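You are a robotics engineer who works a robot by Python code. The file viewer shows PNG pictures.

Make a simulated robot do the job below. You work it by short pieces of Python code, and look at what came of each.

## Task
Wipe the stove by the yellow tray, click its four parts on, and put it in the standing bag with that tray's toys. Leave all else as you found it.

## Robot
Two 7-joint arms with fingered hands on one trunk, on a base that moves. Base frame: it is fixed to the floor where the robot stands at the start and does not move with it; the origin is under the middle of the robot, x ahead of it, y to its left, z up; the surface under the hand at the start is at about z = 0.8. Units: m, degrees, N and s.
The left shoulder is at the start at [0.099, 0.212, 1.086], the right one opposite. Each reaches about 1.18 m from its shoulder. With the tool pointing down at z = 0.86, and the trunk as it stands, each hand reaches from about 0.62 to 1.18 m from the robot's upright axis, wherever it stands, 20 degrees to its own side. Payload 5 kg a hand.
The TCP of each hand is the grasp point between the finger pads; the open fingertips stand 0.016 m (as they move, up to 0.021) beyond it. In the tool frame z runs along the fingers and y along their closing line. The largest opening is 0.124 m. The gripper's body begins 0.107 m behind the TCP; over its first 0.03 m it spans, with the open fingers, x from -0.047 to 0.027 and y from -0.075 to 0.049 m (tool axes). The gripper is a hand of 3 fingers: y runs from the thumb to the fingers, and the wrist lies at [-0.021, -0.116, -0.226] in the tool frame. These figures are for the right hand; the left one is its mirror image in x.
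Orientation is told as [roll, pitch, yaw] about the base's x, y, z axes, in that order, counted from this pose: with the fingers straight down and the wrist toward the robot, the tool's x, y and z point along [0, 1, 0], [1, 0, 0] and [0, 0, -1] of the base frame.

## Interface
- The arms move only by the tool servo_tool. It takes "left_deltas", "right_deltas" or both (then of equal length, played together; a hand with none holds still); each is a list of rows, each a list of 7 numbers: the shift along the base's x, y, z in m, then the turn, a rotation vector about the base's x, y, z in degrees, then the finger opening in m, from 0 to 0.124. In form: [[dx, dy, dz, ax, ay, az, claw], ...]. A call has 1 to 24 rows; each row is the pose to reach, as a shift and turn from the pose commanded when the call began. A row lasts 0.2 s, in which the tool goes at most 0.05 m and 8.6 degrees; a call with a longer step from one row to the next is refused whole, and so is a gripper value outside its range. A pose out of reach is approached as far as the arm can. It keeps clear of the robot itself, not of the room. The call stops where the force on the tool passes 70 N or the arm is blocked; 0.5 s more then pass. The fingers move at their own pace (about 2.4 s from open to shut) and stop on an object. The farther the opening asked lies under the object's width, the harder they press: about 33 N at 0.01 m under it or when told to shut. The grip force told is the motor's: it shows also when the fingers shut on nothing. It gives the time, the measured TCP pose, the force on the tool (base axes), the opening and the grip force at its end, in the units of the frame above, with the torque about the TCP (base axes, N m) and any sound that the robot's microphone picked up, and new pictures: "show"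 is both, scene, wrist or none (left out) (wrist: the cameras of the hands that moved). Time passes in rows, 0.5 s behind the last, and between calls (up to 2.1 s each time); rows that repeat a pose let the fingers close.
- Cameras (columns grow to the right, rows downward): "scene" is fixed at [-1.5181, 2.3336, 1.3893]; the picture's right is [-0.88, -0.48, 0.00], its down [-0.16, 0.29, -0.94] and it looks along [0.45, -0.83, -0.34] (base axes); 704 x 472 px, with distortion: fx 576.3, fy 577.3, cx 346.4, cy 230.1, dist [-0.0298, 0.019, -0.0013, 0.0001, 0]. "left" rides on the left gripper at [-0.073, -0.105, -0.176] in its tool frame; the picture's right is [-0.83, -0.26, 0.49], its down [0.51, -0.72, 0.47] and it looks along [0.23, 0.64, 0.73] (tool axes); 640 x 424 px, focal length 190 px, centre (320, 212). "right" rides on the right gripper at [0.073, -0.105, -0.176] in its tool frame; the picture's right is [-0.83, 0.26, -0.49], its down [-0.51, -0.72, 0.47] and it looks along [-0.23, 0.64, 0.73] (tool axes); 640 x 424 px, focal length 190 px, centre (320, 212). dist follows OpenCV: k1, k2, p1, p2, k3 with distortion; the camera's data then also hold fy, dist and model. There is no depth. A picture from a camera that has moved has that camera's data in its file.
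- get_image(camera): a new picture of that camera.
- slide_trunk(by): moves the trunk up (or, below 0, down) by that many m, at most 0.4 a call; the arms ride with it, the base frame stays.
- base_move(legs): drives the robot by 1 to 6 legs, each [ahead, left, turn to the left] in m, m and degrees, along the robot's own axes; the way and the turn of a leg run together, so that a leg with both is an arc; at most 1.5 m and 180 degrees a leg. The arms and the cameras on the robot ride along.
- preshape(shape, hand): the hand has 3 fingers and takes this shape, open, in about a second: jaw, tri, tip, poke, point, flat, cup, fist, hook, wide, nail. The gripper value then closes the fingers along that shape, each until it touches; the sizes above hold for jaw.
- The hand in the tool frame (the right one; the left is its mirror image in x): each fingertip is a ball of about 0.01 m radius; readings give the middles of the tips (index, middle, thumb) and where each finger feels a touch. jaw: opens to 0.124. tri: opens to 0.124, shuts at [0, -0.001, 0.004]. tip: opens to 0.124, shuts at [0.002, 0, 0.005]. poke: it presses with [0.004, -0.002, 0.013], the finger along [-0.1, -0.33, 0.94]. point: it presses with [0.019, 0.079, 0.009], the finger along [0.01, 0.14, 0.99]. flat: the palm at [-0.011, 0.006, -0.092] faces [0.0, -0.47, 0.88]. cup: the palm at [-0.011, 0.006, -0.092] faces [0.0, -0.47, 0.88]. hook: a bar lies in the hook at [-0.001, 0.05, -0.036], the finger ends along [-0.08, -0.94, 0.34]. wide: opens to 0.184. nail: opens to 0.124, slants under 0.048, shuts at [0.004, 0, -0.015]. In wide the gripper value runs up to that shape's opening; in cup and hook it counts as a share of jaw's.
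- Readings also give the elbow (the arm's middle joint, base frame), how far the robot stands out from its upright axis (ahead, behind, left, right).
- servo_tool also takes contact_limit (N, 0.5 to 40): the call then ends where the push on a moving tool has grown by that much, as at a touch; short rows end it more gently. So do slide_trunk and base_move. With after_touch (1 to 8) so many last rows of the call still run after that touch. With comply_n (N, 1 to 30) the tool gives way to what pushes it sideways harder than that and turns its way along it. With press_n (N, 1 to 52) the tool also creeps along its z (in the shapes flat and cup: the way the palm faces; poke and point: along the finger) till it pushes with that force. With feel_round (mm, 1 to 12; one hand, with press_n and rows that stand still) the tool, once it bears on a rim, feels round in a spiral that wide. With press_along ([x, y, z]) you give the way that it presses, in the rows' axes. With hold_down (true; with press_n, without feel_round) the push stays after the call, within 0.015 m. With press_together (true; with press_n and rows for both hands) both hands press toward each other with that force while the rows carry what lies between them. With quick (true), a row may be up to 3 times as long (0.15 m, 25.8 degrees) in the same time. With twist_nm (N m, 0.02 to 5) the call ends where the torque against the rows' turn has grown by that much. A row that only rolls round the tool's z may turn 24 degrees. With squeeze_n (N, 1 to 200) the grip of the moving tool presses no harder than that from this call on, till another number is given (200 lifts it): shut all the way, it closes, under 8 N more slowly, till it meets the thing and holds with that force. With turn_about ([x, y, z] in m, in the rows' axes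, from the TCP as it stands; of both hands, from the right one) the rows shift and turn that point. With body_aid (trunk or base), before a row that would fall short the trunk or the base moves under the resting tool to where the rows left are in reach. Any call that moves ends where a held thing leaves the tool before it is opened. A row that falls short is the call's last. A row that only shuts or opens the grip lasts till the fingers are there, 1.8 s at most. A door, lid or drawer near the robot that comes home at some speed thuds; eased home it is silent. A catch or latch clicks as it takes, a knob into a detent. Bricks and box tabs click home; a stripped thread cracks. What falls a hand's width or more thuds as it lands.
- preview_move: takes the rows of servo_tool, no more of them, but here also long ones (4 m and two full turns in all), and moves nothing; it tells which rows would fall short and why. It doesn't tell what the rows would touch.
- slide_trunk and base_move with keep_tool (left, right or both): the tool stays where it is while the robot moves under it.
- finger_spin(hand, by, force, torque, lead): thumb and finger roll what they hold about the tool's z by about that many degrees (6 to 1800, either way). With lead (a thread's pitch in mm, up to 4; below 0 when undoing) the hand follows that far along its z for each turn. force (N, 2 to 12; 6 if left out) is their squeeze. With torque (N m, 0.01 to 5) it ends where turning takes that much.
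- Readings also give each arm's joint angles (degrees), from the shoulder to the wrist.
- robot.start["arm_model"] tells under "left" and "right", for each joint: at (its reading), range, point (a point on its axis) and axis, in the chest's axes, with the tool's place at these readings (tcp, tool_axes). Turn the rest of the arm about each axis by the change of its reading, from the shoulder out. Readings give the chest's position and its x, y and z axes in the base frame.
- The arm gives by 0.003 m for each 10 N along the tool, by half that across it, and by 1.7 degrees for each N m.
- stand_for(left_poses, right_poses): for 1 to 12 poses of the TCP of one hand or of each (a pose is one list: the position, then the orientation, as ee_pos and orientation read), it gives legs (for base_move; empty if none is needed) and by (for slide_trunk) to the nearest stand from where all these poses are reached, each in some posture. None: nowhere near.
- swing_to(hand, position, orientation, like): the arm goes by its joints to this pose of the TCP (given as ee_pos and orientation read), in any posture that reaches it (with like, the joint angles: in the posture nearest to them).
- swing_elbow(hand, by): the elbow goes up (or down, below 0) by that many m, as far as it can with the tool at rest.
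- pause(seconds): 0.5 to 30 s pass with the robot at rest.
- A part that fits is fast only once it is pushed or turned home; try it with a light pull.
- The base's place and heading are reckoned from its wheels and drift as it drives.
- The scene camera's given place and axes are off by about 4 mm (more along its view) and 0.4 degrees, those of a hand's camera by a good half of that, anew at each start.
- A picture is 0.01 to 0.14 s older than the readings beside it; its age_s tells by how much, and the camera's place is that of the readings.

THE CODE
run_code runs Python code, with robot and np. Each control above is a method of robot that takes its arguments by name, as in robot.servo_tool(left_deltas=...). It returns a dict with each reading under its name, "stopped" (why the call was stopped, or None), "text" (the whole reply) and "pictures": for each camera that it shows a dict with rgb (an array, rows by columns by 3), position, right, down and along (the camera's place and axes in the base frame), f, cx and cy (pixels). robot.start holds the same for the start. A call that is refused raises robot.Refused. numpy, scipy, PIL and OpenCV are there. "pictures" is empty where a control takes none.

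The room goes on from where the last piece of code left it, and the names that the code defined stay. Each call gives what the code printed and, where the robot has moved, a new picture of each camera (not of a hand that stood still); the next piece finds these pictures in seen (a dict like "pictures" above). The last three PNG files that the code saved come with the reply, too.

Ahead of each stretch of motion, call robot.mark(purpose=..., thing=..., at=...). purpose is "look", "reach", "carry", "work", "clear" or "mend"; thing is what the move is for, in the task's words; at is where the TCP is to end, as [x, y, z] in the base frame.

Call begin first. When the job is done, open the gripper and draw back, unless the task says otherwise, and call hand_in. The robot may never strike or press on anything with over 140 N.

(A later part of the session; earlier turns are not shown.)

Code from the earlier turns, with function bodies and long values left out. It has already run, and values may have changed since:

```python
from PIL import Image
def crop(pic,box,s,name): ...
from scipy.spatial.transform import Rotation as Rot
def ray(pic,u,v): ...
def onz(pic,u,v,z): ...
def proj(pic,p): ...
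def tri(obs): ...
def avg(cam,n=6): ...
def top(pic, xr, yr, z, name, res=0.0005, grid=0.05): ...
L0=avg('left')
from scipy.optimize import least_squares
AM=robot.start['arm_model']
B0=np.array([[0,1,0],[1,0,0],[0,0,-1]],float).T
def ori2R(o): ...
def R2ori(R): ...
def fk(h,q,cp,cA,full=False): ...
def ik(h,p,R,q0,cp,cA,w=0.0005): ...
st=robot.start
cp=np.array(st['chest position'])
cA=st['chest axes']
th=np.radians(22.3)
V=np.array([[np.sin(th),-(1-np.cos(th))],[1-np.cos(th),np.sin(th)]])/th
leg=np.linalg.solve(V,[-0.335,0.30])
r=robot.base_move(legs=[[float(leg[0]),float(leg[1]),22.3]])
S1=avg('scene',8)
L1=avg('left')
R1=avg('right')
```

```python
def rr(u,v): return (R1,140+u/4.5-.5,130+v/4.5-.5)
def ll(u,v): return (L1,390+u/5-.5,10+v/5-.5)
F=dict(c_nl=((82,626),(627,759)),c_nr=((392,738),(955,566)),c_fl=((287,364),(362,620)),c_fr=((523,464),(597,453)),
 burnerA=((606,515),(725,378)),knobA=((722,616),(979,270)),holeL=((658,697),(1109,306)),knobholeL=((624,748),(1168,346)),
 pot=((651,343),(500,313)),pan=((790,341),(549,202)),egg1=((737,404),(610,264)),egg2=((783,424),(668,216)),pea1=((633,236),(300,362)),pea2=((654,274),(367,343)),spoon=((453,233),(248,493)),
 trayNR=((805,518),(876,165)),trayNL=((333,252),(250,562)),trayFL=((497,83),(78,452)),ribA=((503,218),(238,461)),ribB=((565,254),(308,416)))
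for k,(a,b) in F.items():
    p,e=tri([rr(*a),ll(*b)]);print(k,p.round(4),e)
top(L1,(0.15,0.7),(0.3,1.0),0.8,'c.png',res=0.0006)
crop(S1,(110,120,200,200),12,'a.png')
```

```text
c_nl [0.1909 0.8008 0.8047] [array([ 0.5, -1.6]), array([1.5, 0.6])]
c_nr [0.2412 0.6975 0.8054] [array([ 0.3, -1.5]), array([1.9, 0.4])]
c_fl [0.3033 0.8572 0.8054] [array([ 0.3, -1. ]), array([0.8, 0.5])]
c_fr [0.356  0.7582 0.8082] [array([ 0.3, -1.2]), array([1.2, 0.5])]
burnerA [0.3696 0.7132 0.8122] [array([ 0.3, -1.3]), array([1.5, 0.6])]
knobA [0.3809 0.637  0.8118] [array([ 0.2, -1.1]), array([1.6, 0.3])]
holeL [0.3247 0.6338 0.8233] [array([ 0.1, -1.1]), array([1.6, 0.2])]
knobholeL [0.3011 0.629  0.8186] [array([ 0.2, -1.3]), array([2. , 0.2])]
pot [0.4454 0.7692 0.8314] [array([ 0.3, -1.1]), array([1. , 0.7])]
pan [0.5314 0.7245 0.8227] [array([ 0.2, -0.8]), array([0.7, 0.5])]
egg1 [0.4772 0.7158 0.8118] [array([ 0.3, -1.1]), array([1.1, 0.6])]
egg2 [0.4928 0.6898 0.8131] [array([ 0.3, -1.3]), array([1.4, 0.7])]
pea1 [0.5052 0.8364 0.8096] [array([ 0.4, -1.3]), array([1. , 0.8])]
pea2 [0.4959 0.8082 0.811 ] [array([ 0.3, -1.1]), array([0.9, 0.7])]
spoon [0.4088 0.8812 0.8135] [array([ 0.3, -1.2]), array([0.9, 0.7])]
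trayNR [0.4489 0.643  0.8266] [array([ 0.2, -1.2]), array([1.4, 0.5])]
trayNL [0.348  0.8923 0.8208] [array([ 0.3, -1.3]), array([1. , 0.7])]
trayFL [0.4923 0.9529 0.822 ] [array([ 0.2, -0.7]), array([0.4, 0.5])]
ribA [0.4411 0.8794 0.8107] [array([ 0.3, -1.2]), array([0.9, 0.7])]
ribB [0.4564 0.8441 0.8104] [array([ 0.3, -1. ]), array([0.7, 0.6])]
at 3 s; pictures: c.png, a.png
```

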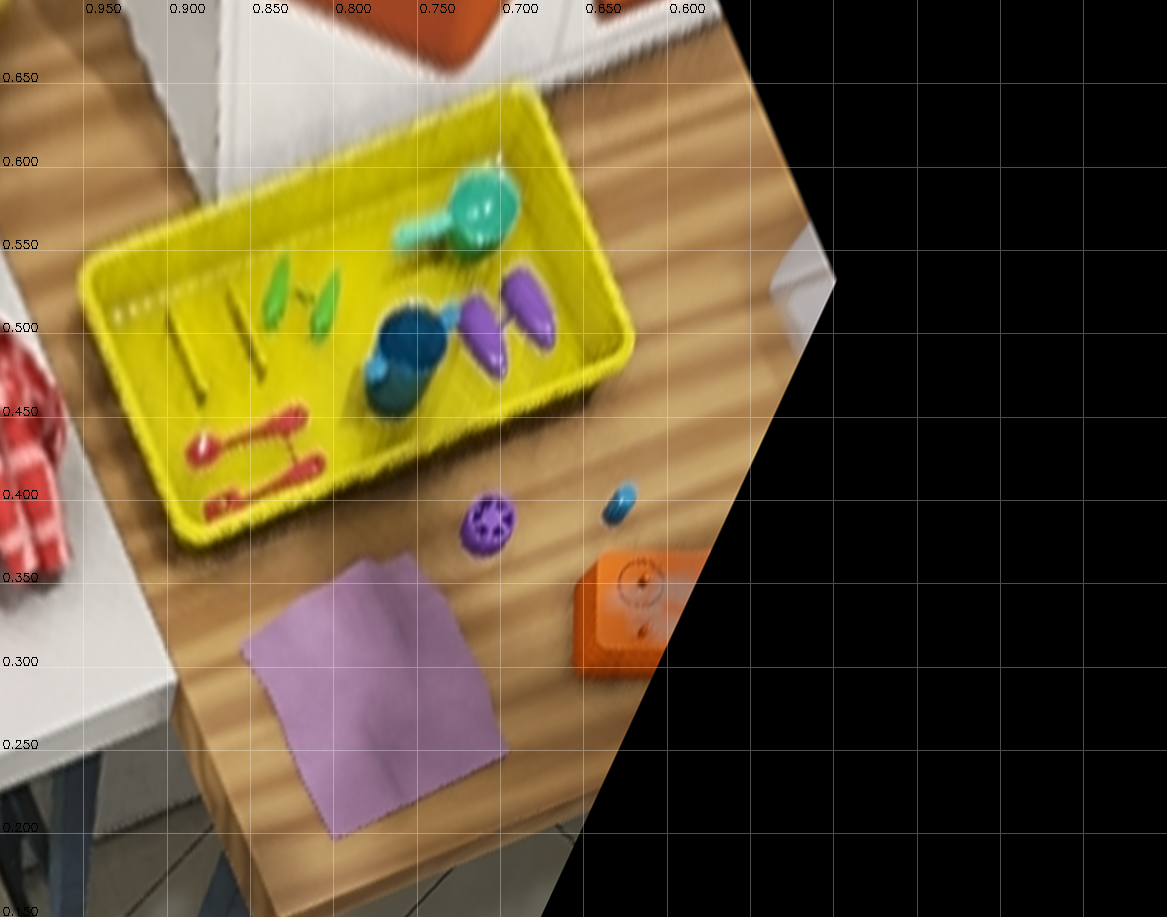

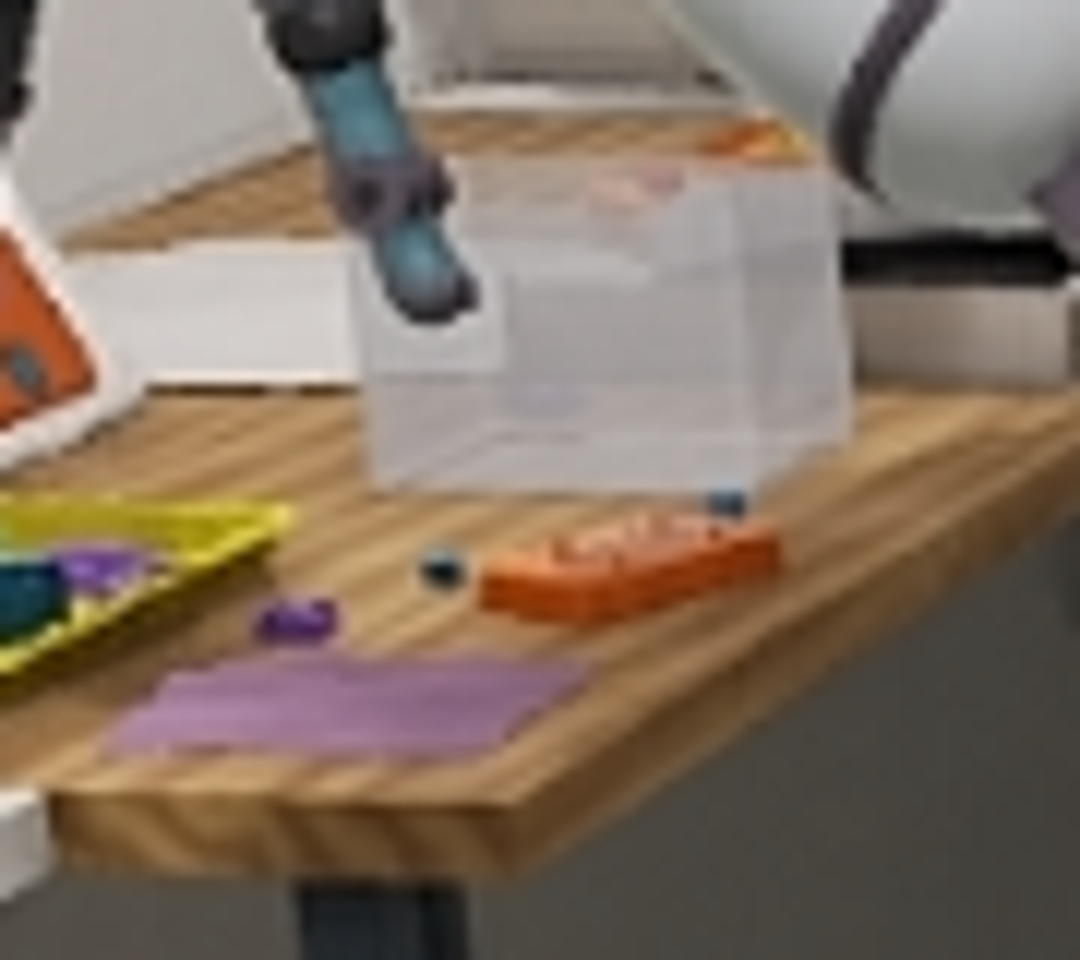

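```python
crop(R1,(320,240,440,360),9,'a.png')
crop(L0,(400,220,640,424),5,'b.png')
crop(S1,(130,122,192,172),18,'c.png')
```

```text
at 3 s; pictures: a.png, b.png, c.png
```

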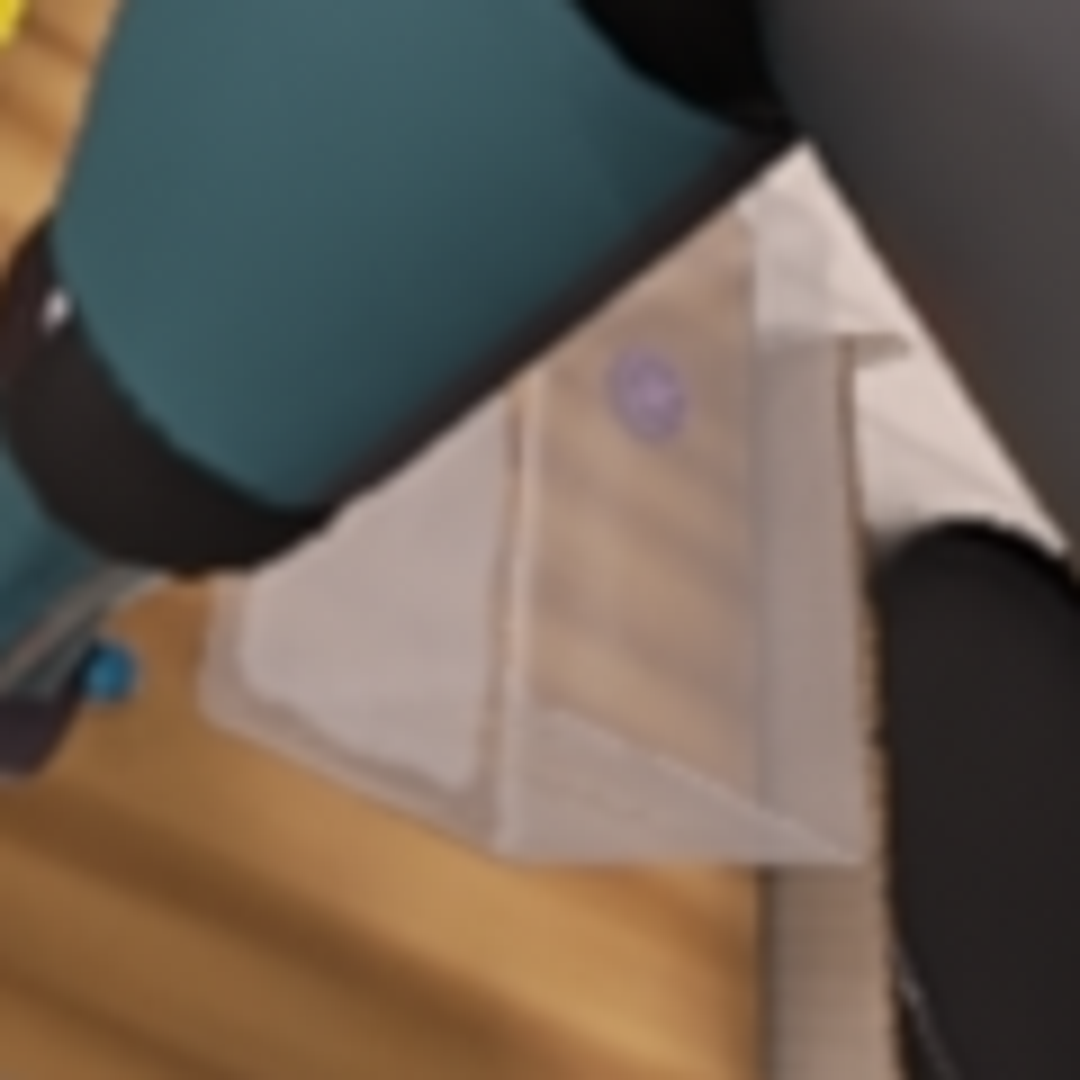

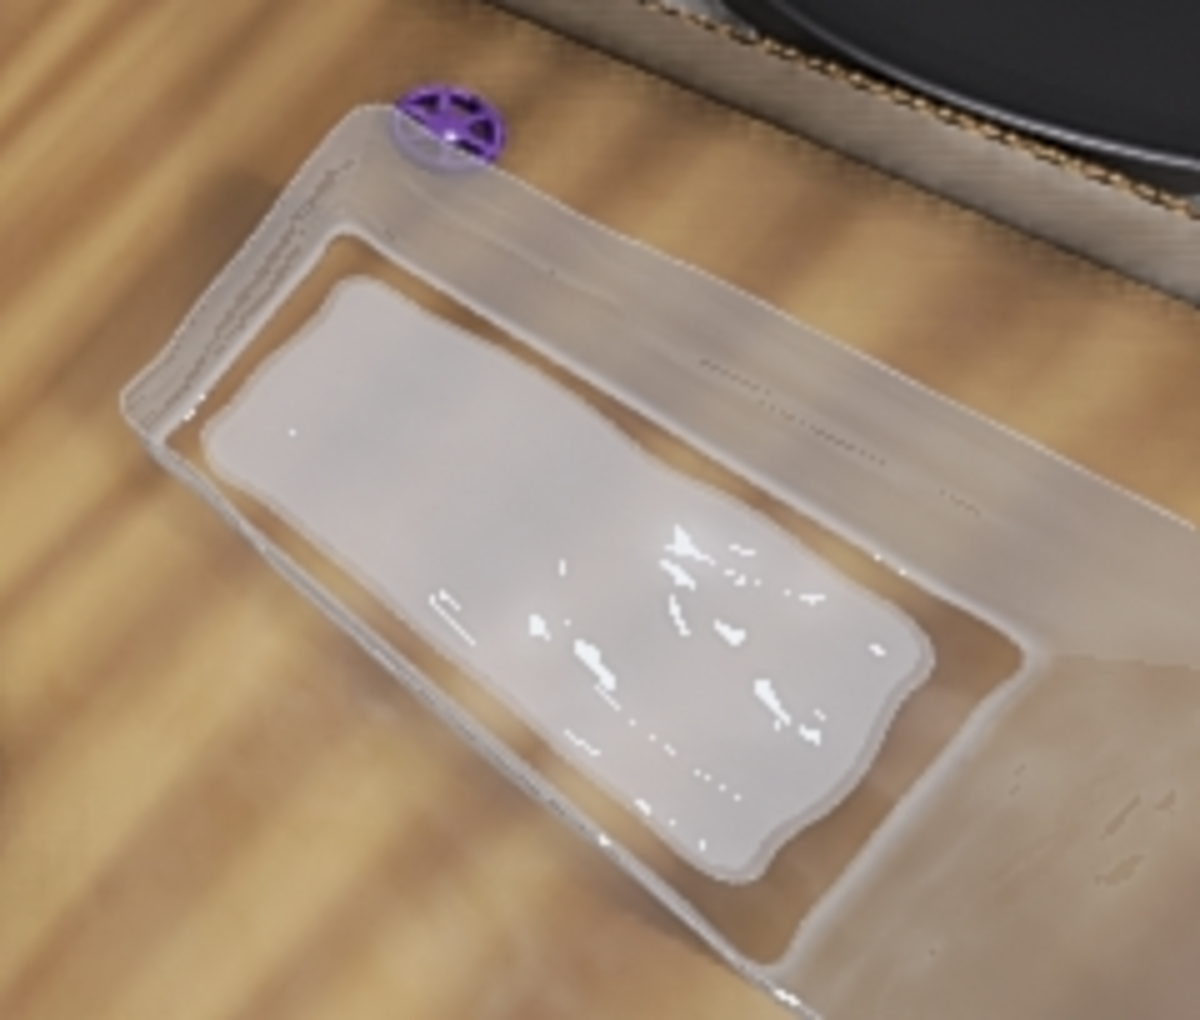

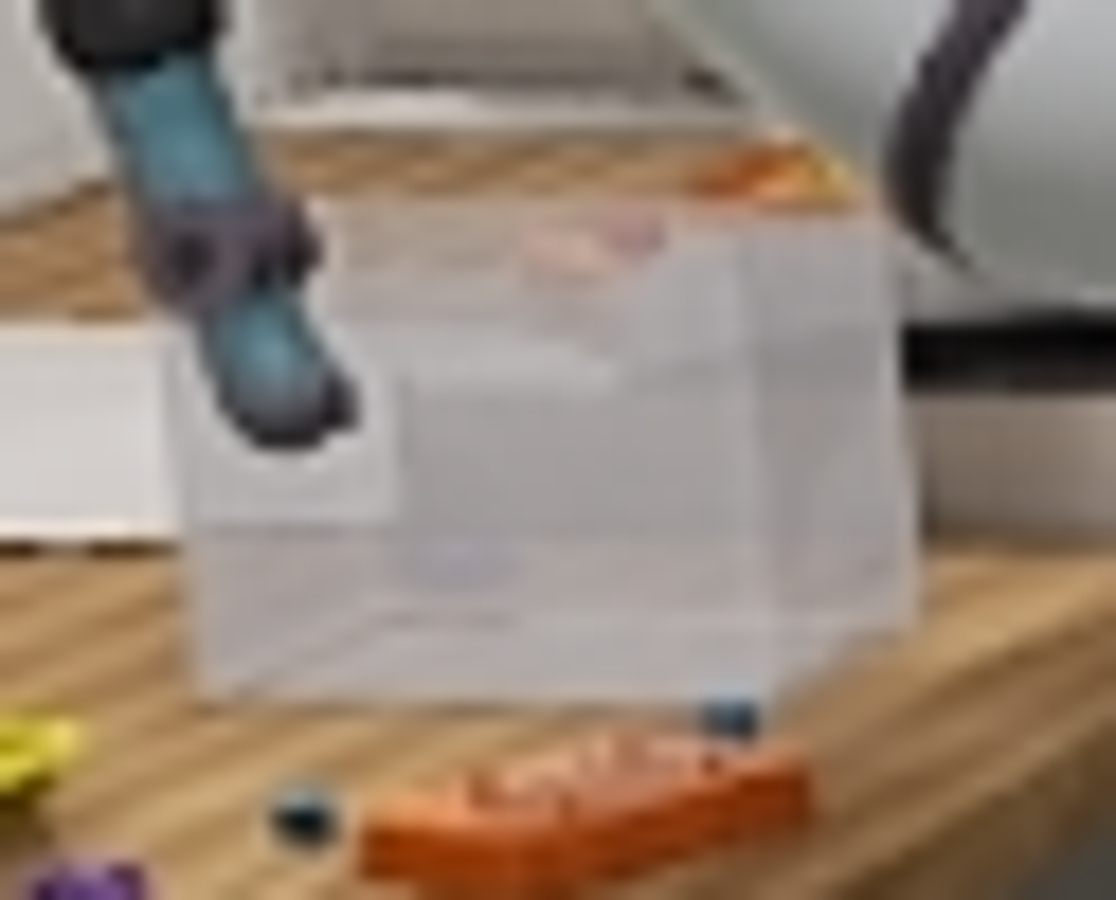

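```python
ZT=0.803
def r9(u,v): return (R1,320+u/9-.5,240+v/9-.5)
def l5(u,v): return (L0,400+u/5-.5,220+v/5-.5)
def s18(u,v): return (S1,130+u/18-.5,122+v/18-.5)
print('R bottom NL',onz(*r9(200,712),ZT),'NR',onz(*r9(500,852),ZT))
for n,a in dict(FL=(155,442),FR=(345,225),NR=(1035,655),NL=(765,975)).items(): print(n,onz(*l5(*a),ZT))
for z in (0.87,0.88,0.89,0.9):
    print(z,'rim NR',onz(*r9(868,862),z).round(3),'NL',onz(*r9(545,705),z).round(3),'FR',onz(*r9(750,205),z).round(3),'| L FL',onz(*l5(118,400),z).round(3),'FR',onz(*l5(365,100),z).round(3))
print('knobB',onz(*r9(106,672),0.811),'burnerB',onz(*r9(648,395),0.81),onz(*l5(449,128),0.81))
# scene: height from pixels
for z in (0.803,0.88,0.89,0.9): print(z,(proj(S1,[0.38,0.487,z])+.5-[130,122])*18)
```

```text
R bottom NL [0.37665255 0.48519794 0.803     ] NR [0.41512044 0.39435315 0.803     ]
FL [0.52159244 0.53600859 0.803     ]
FR [0.55835203 0.44495081 0.803     ]
NR [0.41976186 0.39011911 0.803     ]
NL [0.38328536 0.48079932 0.803     ]
0.87 rim NR [0.451 0.348 0.87 ] NL [0.409 0.446 0.87 ] FR [0.59  0.445 0.87 ] | L FL [0.528 0.539 0.87 ] FR [0.573 0.433 0.87 ]
0.88 rim NR [0.443 0.358 0.88 ] NL [0.402 0.453 0.88 ] FR [0.577 0.453 0.88 ] | L FL [0.526 0.538 0.88 ] FR [0.571 0.436 0.88 ]
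0.89 rim NR [0.434 0.368 0.89 ] NL [0.395 0.46  0.89 ] FR [0.565 0.46  0.89 ] | L FL [0.525 0.538 0.89 ] FR [0.568 0.439 0.89 ]
0.9 rim NR [0.426 0.378 0.9  ] NL [0.387 0.467 0.9  ] FR [0.552 0.467 0.9  ] | L FL [0.523 0.538 0.9  ] FR [0.565 0.442 0.9  ]
knobB [0.3608316  0.51467445 0.811     ] burnerB [0.56238048 0.41080715 0.81      ] [0.57095361 0.40181748 0.81      ]
0.803 [802.82277862 751.21985711]
0.88 [771.94679803 445.15617733]
0.89 [767.90159001 404.96284302]
0.9 [763.84816665 364.66623275]
at 3 s; pictures: none, as the robot has not moved
```

```python
from scipy.spatial.transform import Slerp
LAST=dict(r)
def upd(r):
    LAST.update({k:v for k,v in r.items() if k!='pictures'}); return r
def pose(h): return np.array(LAST[h+'_ee_pos']),ori2R(LAST[h+'_orientation'])
GRIP={'left':0.124,'right':0.124}
def Rz(a): return Rot.from_euler('z',a,degrees=True).as_matrix()
def Rax(ax,a): return Rot.from_rotvec(np.radians(a)*np.array(ax,float)/np.linalg.norm(ax)).as_matrix()
def YR(yaw,lean=0,toward=0):
    # tool down with yaw; the hand's back leans by 'lean' toward base azimuth 'toward'
    t=np.radians(toward); return Rax([-np.sin(t),np.cos(t),0],lean)@Rz(yaw)@B0
def samples(h,wps,v,w):
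    p0,R0_=pose(h);P_=[p0];Rs=[R0_];G=[GRIP[h]]
    for wp in wps:
        P_.append(np.array(wp[0],float));Rs.append(Rs[-1] if len(wp)<2 or wp[1] is None else wp[1]);G.append(G[-1] if len(wp)<3 or wp[2] is None else wp[2])
    T=[0]
    for i in range(1,len(P_)):
        a=np.degrees(Rot.from_matrix(Rs[i]@Rs[i-1].T).magnitude())
        T.append(T[-1]+max(np.linalg.norm(P_[i]-P_[i-1])/v,a/w,abs(G[i]-G[i-1])/0.012,1e-3))
    return np.array(T),np.array(P_),Rot.from_matrix(np.array(Rs)),np.array(G)
def mkrows(left=None,right=None,v=0.04,w=7.5,n=None,ease=True):
    D={h:samples(h,x,v,w) for h,x in (('left',left),('right',right)) if x}
    Tm=max(d[0][-1] for d in D.values())
    N=n or max(1,int(np.ceil(Tm+(0.9 if ease and Tm>2 else 0))))
    wts=np.ones(N)
    if ease and N>3: wts[0]=0.6;wts[-1]=0.5
    s=np.cumsum(wts)/wts.sum();out={}
    for h,(T,P_,Rs,G) in D.items():
        t=np.clip(s*T[-1],0,T[-1]);pp=np.stack([np.interp(t,T,P_[:,k]) for k in range(3)],1)
        rr_=Slerp(T,Rs)(t)*Rs[0].inv();g=np.interp(t,T,G)
        out[h+'_deltas']=np.c_[pp-P_[0],np.degrees(rr_.as_rotvec()),g].round(5).tolist()
    return out
def show(r,hs):
    print('t',r['time_s'],'stopped:',r['stopped'])
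    for h in hs:
        print(' ',h,r[h+'_ee_pos'],r[h+'_orientation'],'F',r[h+'_contact_force'],'T',r[h+'_wrist_torque'],'open',r[h+'_opening'],'grip',r[h+'_grasp_force'],'elbow',r[h+'_elbow'],'q',r[h+'_joint angles'])
    std=('time_s','left_ee','left_ori','left_contact_f','left_wrist','left_open','left_grasp','left_shape','left_fingertips','left_joint','left_elbow','right_ee','right_ori','right_contact_f','right_wrist','right_open','right_grasp','right_shape','right_fingertips','right_joint','right_elbow','trunk travel','robot x','stands out','chest')
    for l in r['text'].split('\n'):
        if not l.startswith(std): print('  >',l)
def servo(rows,**kw):
    r=upd(robot.servo_tool(**rows,**kw));hs=[k[:-7] for k in rows]
    for h in hs: GRIP[h]=rows[h+'_deltas'][-1][6]
    show(r,hs);return r
def move(left=None,right=None,v=0.04,w=7.5,n=None,ease=True,**kw):
    return servo(mkrows(left,right,v,w,n,ease),**kw)
def prev(left=None,right=None,**k):
    r=robot.preview_move(**mkrows(left,right,**k));print(r['text'])
def campose(h,p,R):
    c=dict(L1 if h=='left' else R1);p1,R1_=CAMREF[h];M=R@R1_.T
    for k in('right','down','along'): c[k]=M@c[k]
    c['position']=p+M@(c['position']-p1);return c
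CAMREF={h:pose(h) for h in('left','right')}
def chk(h,p,R):
    q,e,a=ik(h,np.array(p),R,np.array(LAST[h+'_joint angles']),np.array(LAST['chest position']),LAST['chest axes'])
    pts=fk(h,q,np.array(LAST['chest position']),LAST['chest axes'],True)[2]
    print(h,'q',q.round(0),'err',round(e,4),round(a,1),'elbow',pts[3].round(3),'wrist',pts[5].round(3))
chk('right',[0.305,0.603,0.815],YR(90,55,180))
chk('right',[0.305,0.603,0.815],YR(90,45,180))
chk('left',[0.272,0.779,0.815],YR(-75))
chk('left',[0.315,0.58,0.835],YR(-75))
robot.mark(purpose='reach',thing='stove',at=[0.305,0.603,0.815])
r=upd(robot.preshape(shape='tip',hand='right'));print(r['right_fingertips'],r['right_opening'])
```

```text
right q [ 90.  31. -70. 127.   8. -78.  -3.] err 0.0 0.0 elbow [0.243 0.074 0.847] wrist [0.133 0.487 0.962]
right q [100.  34. -76. 125.  23. -75.   6.] err 0.0 0.0 elbow [0.275 0.066 0.915] wrist [0.161 0.487 0.99 ]
left q [106.  50. -67.  90. 110. -80. -61.] err 0.0 0.0 elbow [-0.171  0.97   0.987] wrist [0.263 0.896 1.04 ]
left q [109.  36. -69.  98. 101. -74. -41.] err 0.0 0.0 elbow [-0.07   0.916  0.976] wrist [0.306 0.697 1.06 ]
[[0.0014, 0.0667, 0.0043], [-0.0127, -0.0043, -0.0548], [-0.0007, -0.0721, 0.0018]] 0.1188
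at 4 s; pictures: scene, right
```

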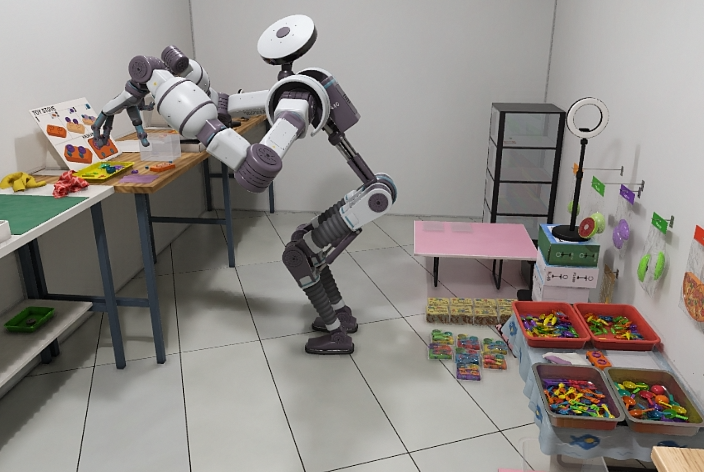

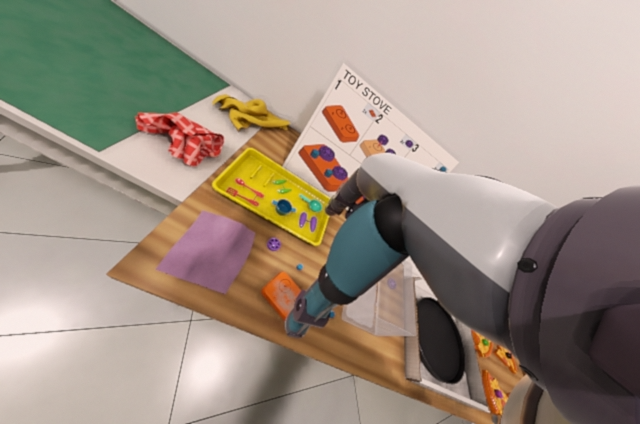

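```python
stv=np.array([[0.345,0.657,0.82],[0.285,0.657,0.82],[0.285,0.548,0.82],[0.345,0.548,0.82]])
def sim(h,p,R,pts,name=None):
    c=campose(h,np.array(p,float),R);uv=proj(c,pts);print(h,p,'cam',c['position'].round(3),uv.round(0).tolist())
    return uv
for p,R in [([0.30,0.56,0.93],YR(50,10,180)),([0.32,0.60,0.93],YR(70,20,180)),([0.31,0.60,0.92],YR(80,25,180)),([0.30,0.60,0.90],YR(90,35,180)),([0.28,0.60,0.86],YR(90,50,180)),([0.305,0.603,0.815],YR(90,55,180))]:
    sim('right',p,R,stv)
for p,R in [([0.272,0.779,0.90],YR(-75)),([0.25,0.80,0.92],YR(-65))]:
    sim('left',p,R,stv)
```

```text
right [0.3, 0.56, 0.93] cam [0.147 0.525 1.082] [[282.0, 218.0], [251.0, 219.0], [267.0, 288.0], [300.0, 278.0]]
right [0.32, 0.6, 0.93] cam [0.161 0.525 1.06 ] [[279.0, 239.0], [247.0, 227.0], [232.0, 310.0], [273.0, 312.0]]
right [0.31, 0.6, 0.92] cam [0.154 0.508 1.042] [[288.0, 238.0], [261.0, 220.0], [233.0, 297.0], [271.0, 309.0]]
right [0.3, 0.6, 0.9] cam [0.139 0.494 1.003] [[298.0, 237.0], [278.0, 212.0], [239.0, 284.0], [269.0, 305.0]]
right [0.28, 0.6, 0.86] cam [0.098 0.494 0.918] [[312.0, 239.0], [304.0, 214.0], [271.0, 291.0], [287.0, 310.0]]
right [0.305, 0.603, 0.815] cam [0.119 0.497 0.857] [[335.0, 234.0], [335.0, 205.0], [308.0, 294.0], [315.0, 314.0]]
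left [0.272, 0.779, 0.9] cam [0.175 0.86  1.075] [[304.0, 214.0], [332.0, 204.0], [329.0, 163.0], [305.0, 173.0]]
left [0.25, 0.8, 0.92] cam [0.14  0.863 1.095] [[312.0, 204.0], [337.0, 198.0], [341.0, 157.0], [318.0, 165.0]]
at 4 s; pictures: none, as the robot has not moved
```

```python
GRIP['right']=0.124
robot.mark(purpose='reach',thing='cloth (left hand) and stove (right hand)',at=[0.27,0.785,0.88])
kw=dict(left=[([0.20,0.86,0.94],YR(-52),0.075),([0.27,0.785,0.88],YR(-75),0.06)],right=[([0.31,0.59,0.91],YR(76,25,180),0.124)],v=0.04,w=7.5)
prev(**kw)
r=move(**kw)
```

```text
every row is in reach
left fingertips at the last pose, as now bent (base frame): [[0.279, 0.716, 0.876], [0.303, 0.722, 0.875], [0.251, 0.856, 0.878]]
right fingertips at the last pose, as now bent (base frame): [[0.326, 0.656, 0.913], [0.297, 0.583, 0.965], [0.295, 0.52, 0.901]]
t 7.9 stopped: None
  left [0.2695, 0.7875, 0.8802] [-0.4, 0.1, -75.2] F [-0.6, 0.0, 0.4] T [-0.05, -0.02, 0.02] open 0.0579 grip 0.1 elbow [-0.162, 0.9623, 1.2086] q [-29.1, 132.1, 55.4, 90.1, 144.3, -62.2, -77.1]
  right [0.3102, 0.5913, 0.9097] [-24.3, -5.9, 77.1] F [-1.0, 0.1, -0.8] T [0.03, -0.03, -0.01] open 0.1187 grip 0.0 elbow [0.2996, 0.0492, 1.0103] q [113.7, 36.9, -72.7, 123.3, 46.7, -75.4, 23.5]
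  > left joints allow a turn about the tool's z of: [90.0, -60.0]
  > right joints allow a turn about the tool's z of: [60.0, -210.0]
at 8 s; pictures: scene, right, left
```

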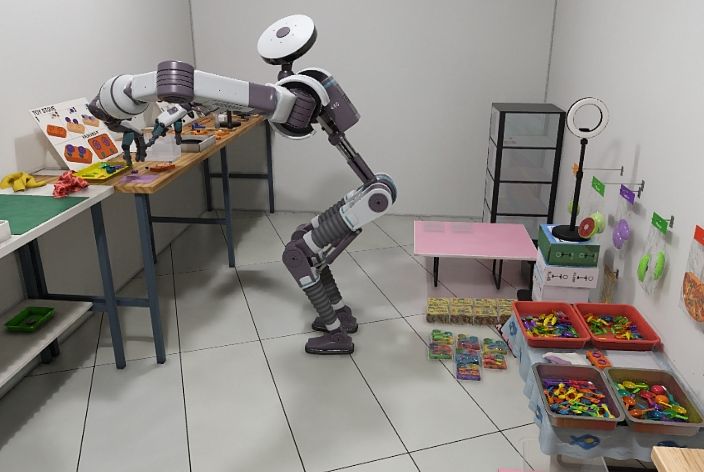

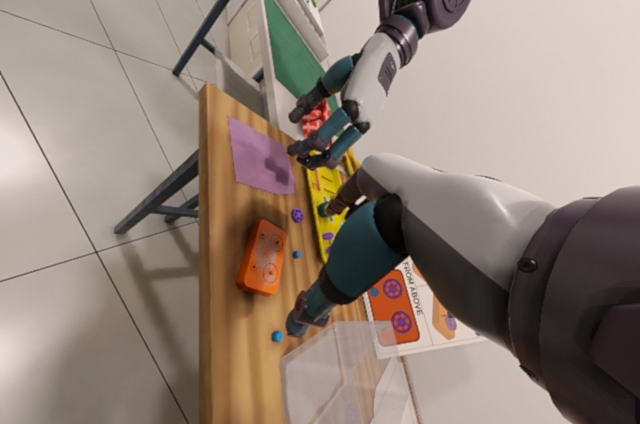

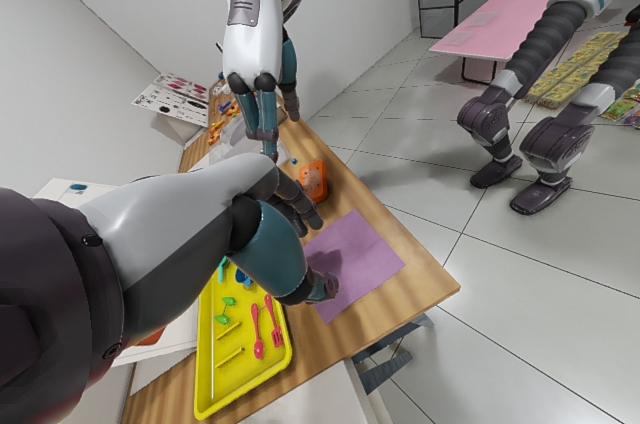

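```python
L2=avg('left');R2=avg('right')
crop(R2,(220,195,320,350),8,'a.png')
crop(L2,(180,250,310,424),6,'b.png')
top(R2,(0.26,0.41),(0.49,0.75),0.82,'c.png',res=0.0002,grid=0.01)
```

```text
at 8 s; pictures: a.png, b.png, c.png
```

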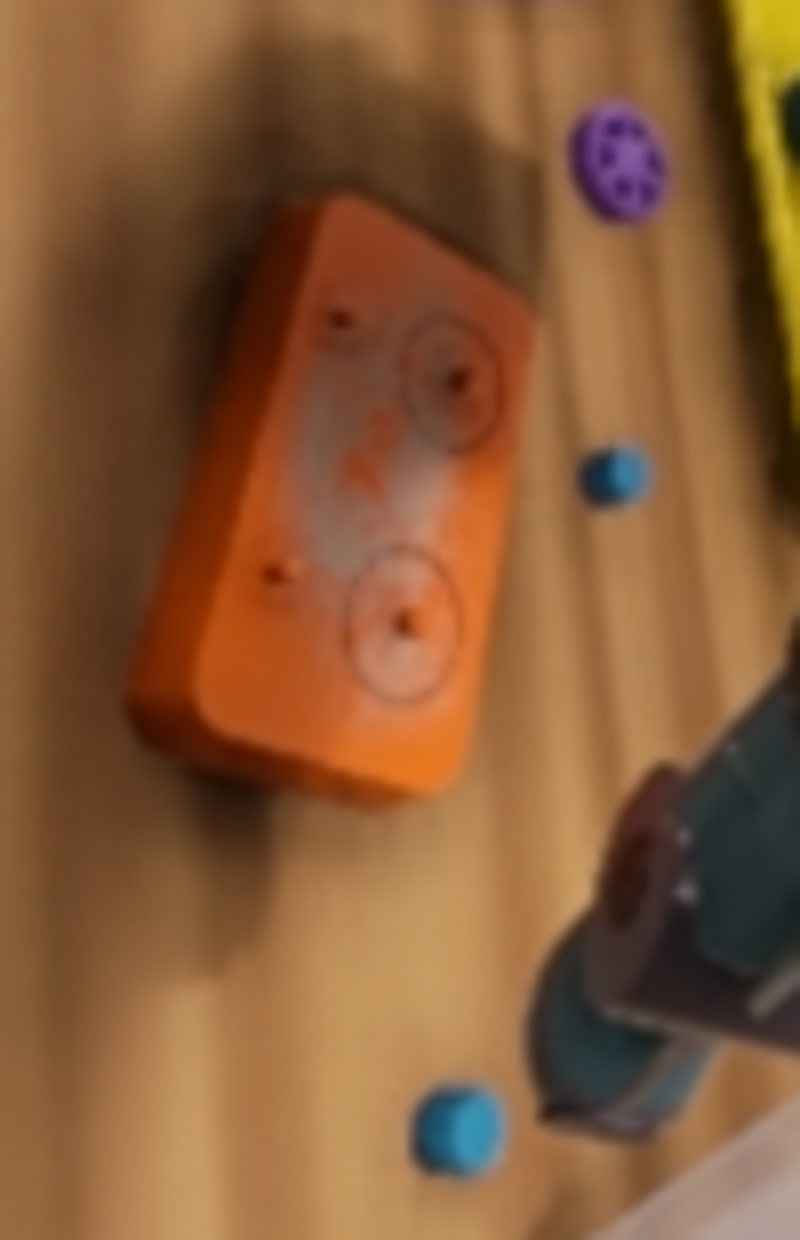

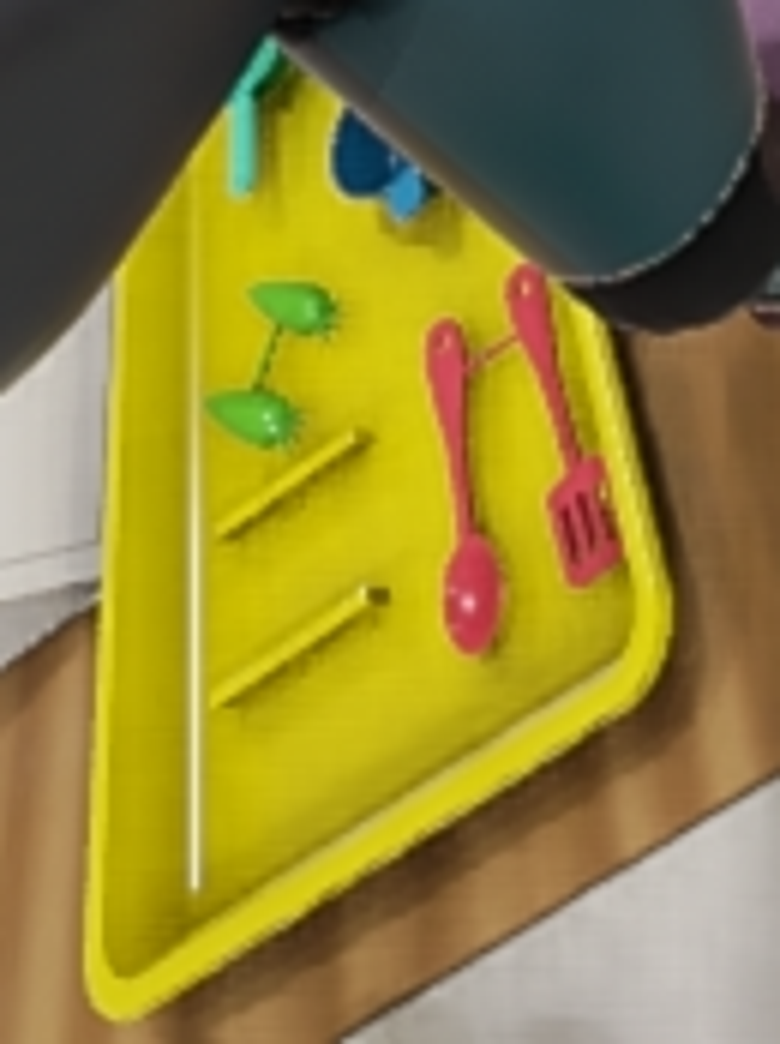

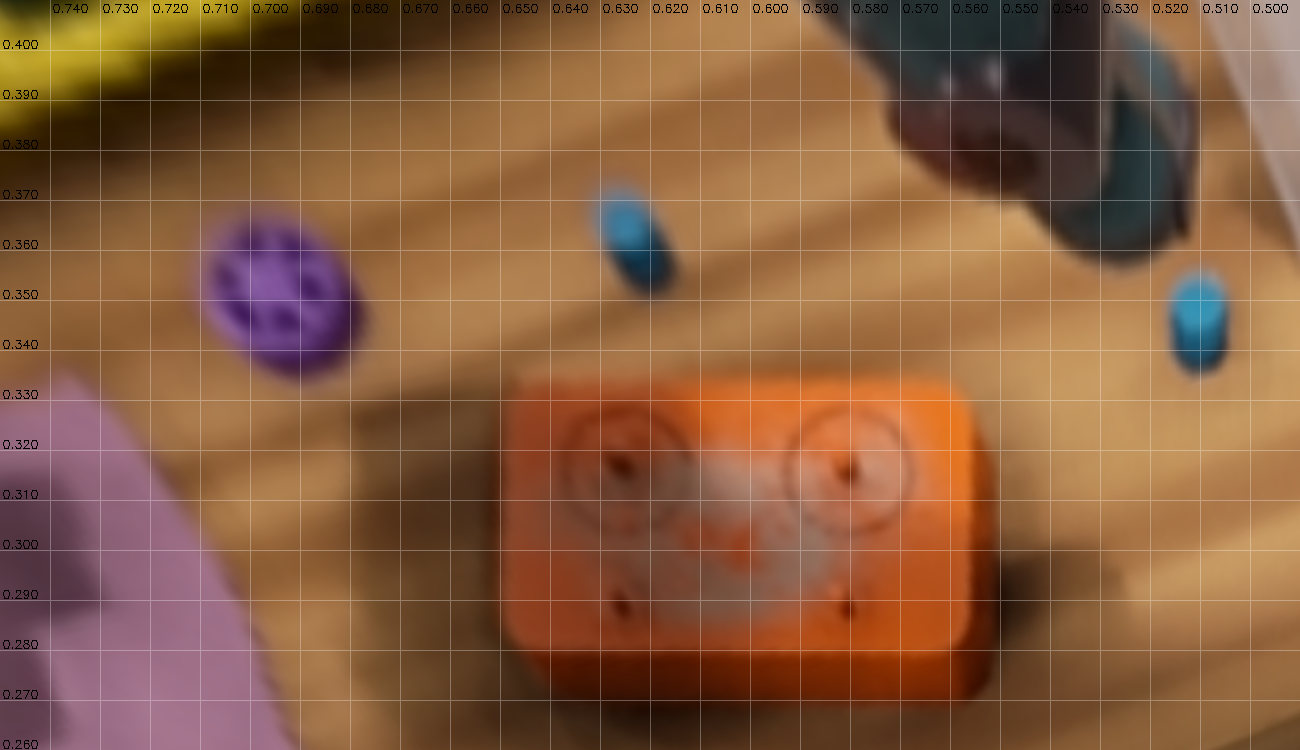

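```python
def gcrop(pic,box,s,name,step=10):
    im=Image.fromarray(np.asarray(pic['rgb']).astype(np.uint8)).crop(box)
    im=np.array(im.resize((int(im.width*s),int(im.height*s)),Image.BICUBIC));Image.fromarray(im).save(name)
gcrop(L2,(280,145,470,335),6,'a.png')
gcrop(R2,(190,70,350,250),6,'b.png')
gcrop(R1,(255,225,345,325),11,'c.png')
```

```text
at 8 s; pictures: a.png, b.png, c.png
```

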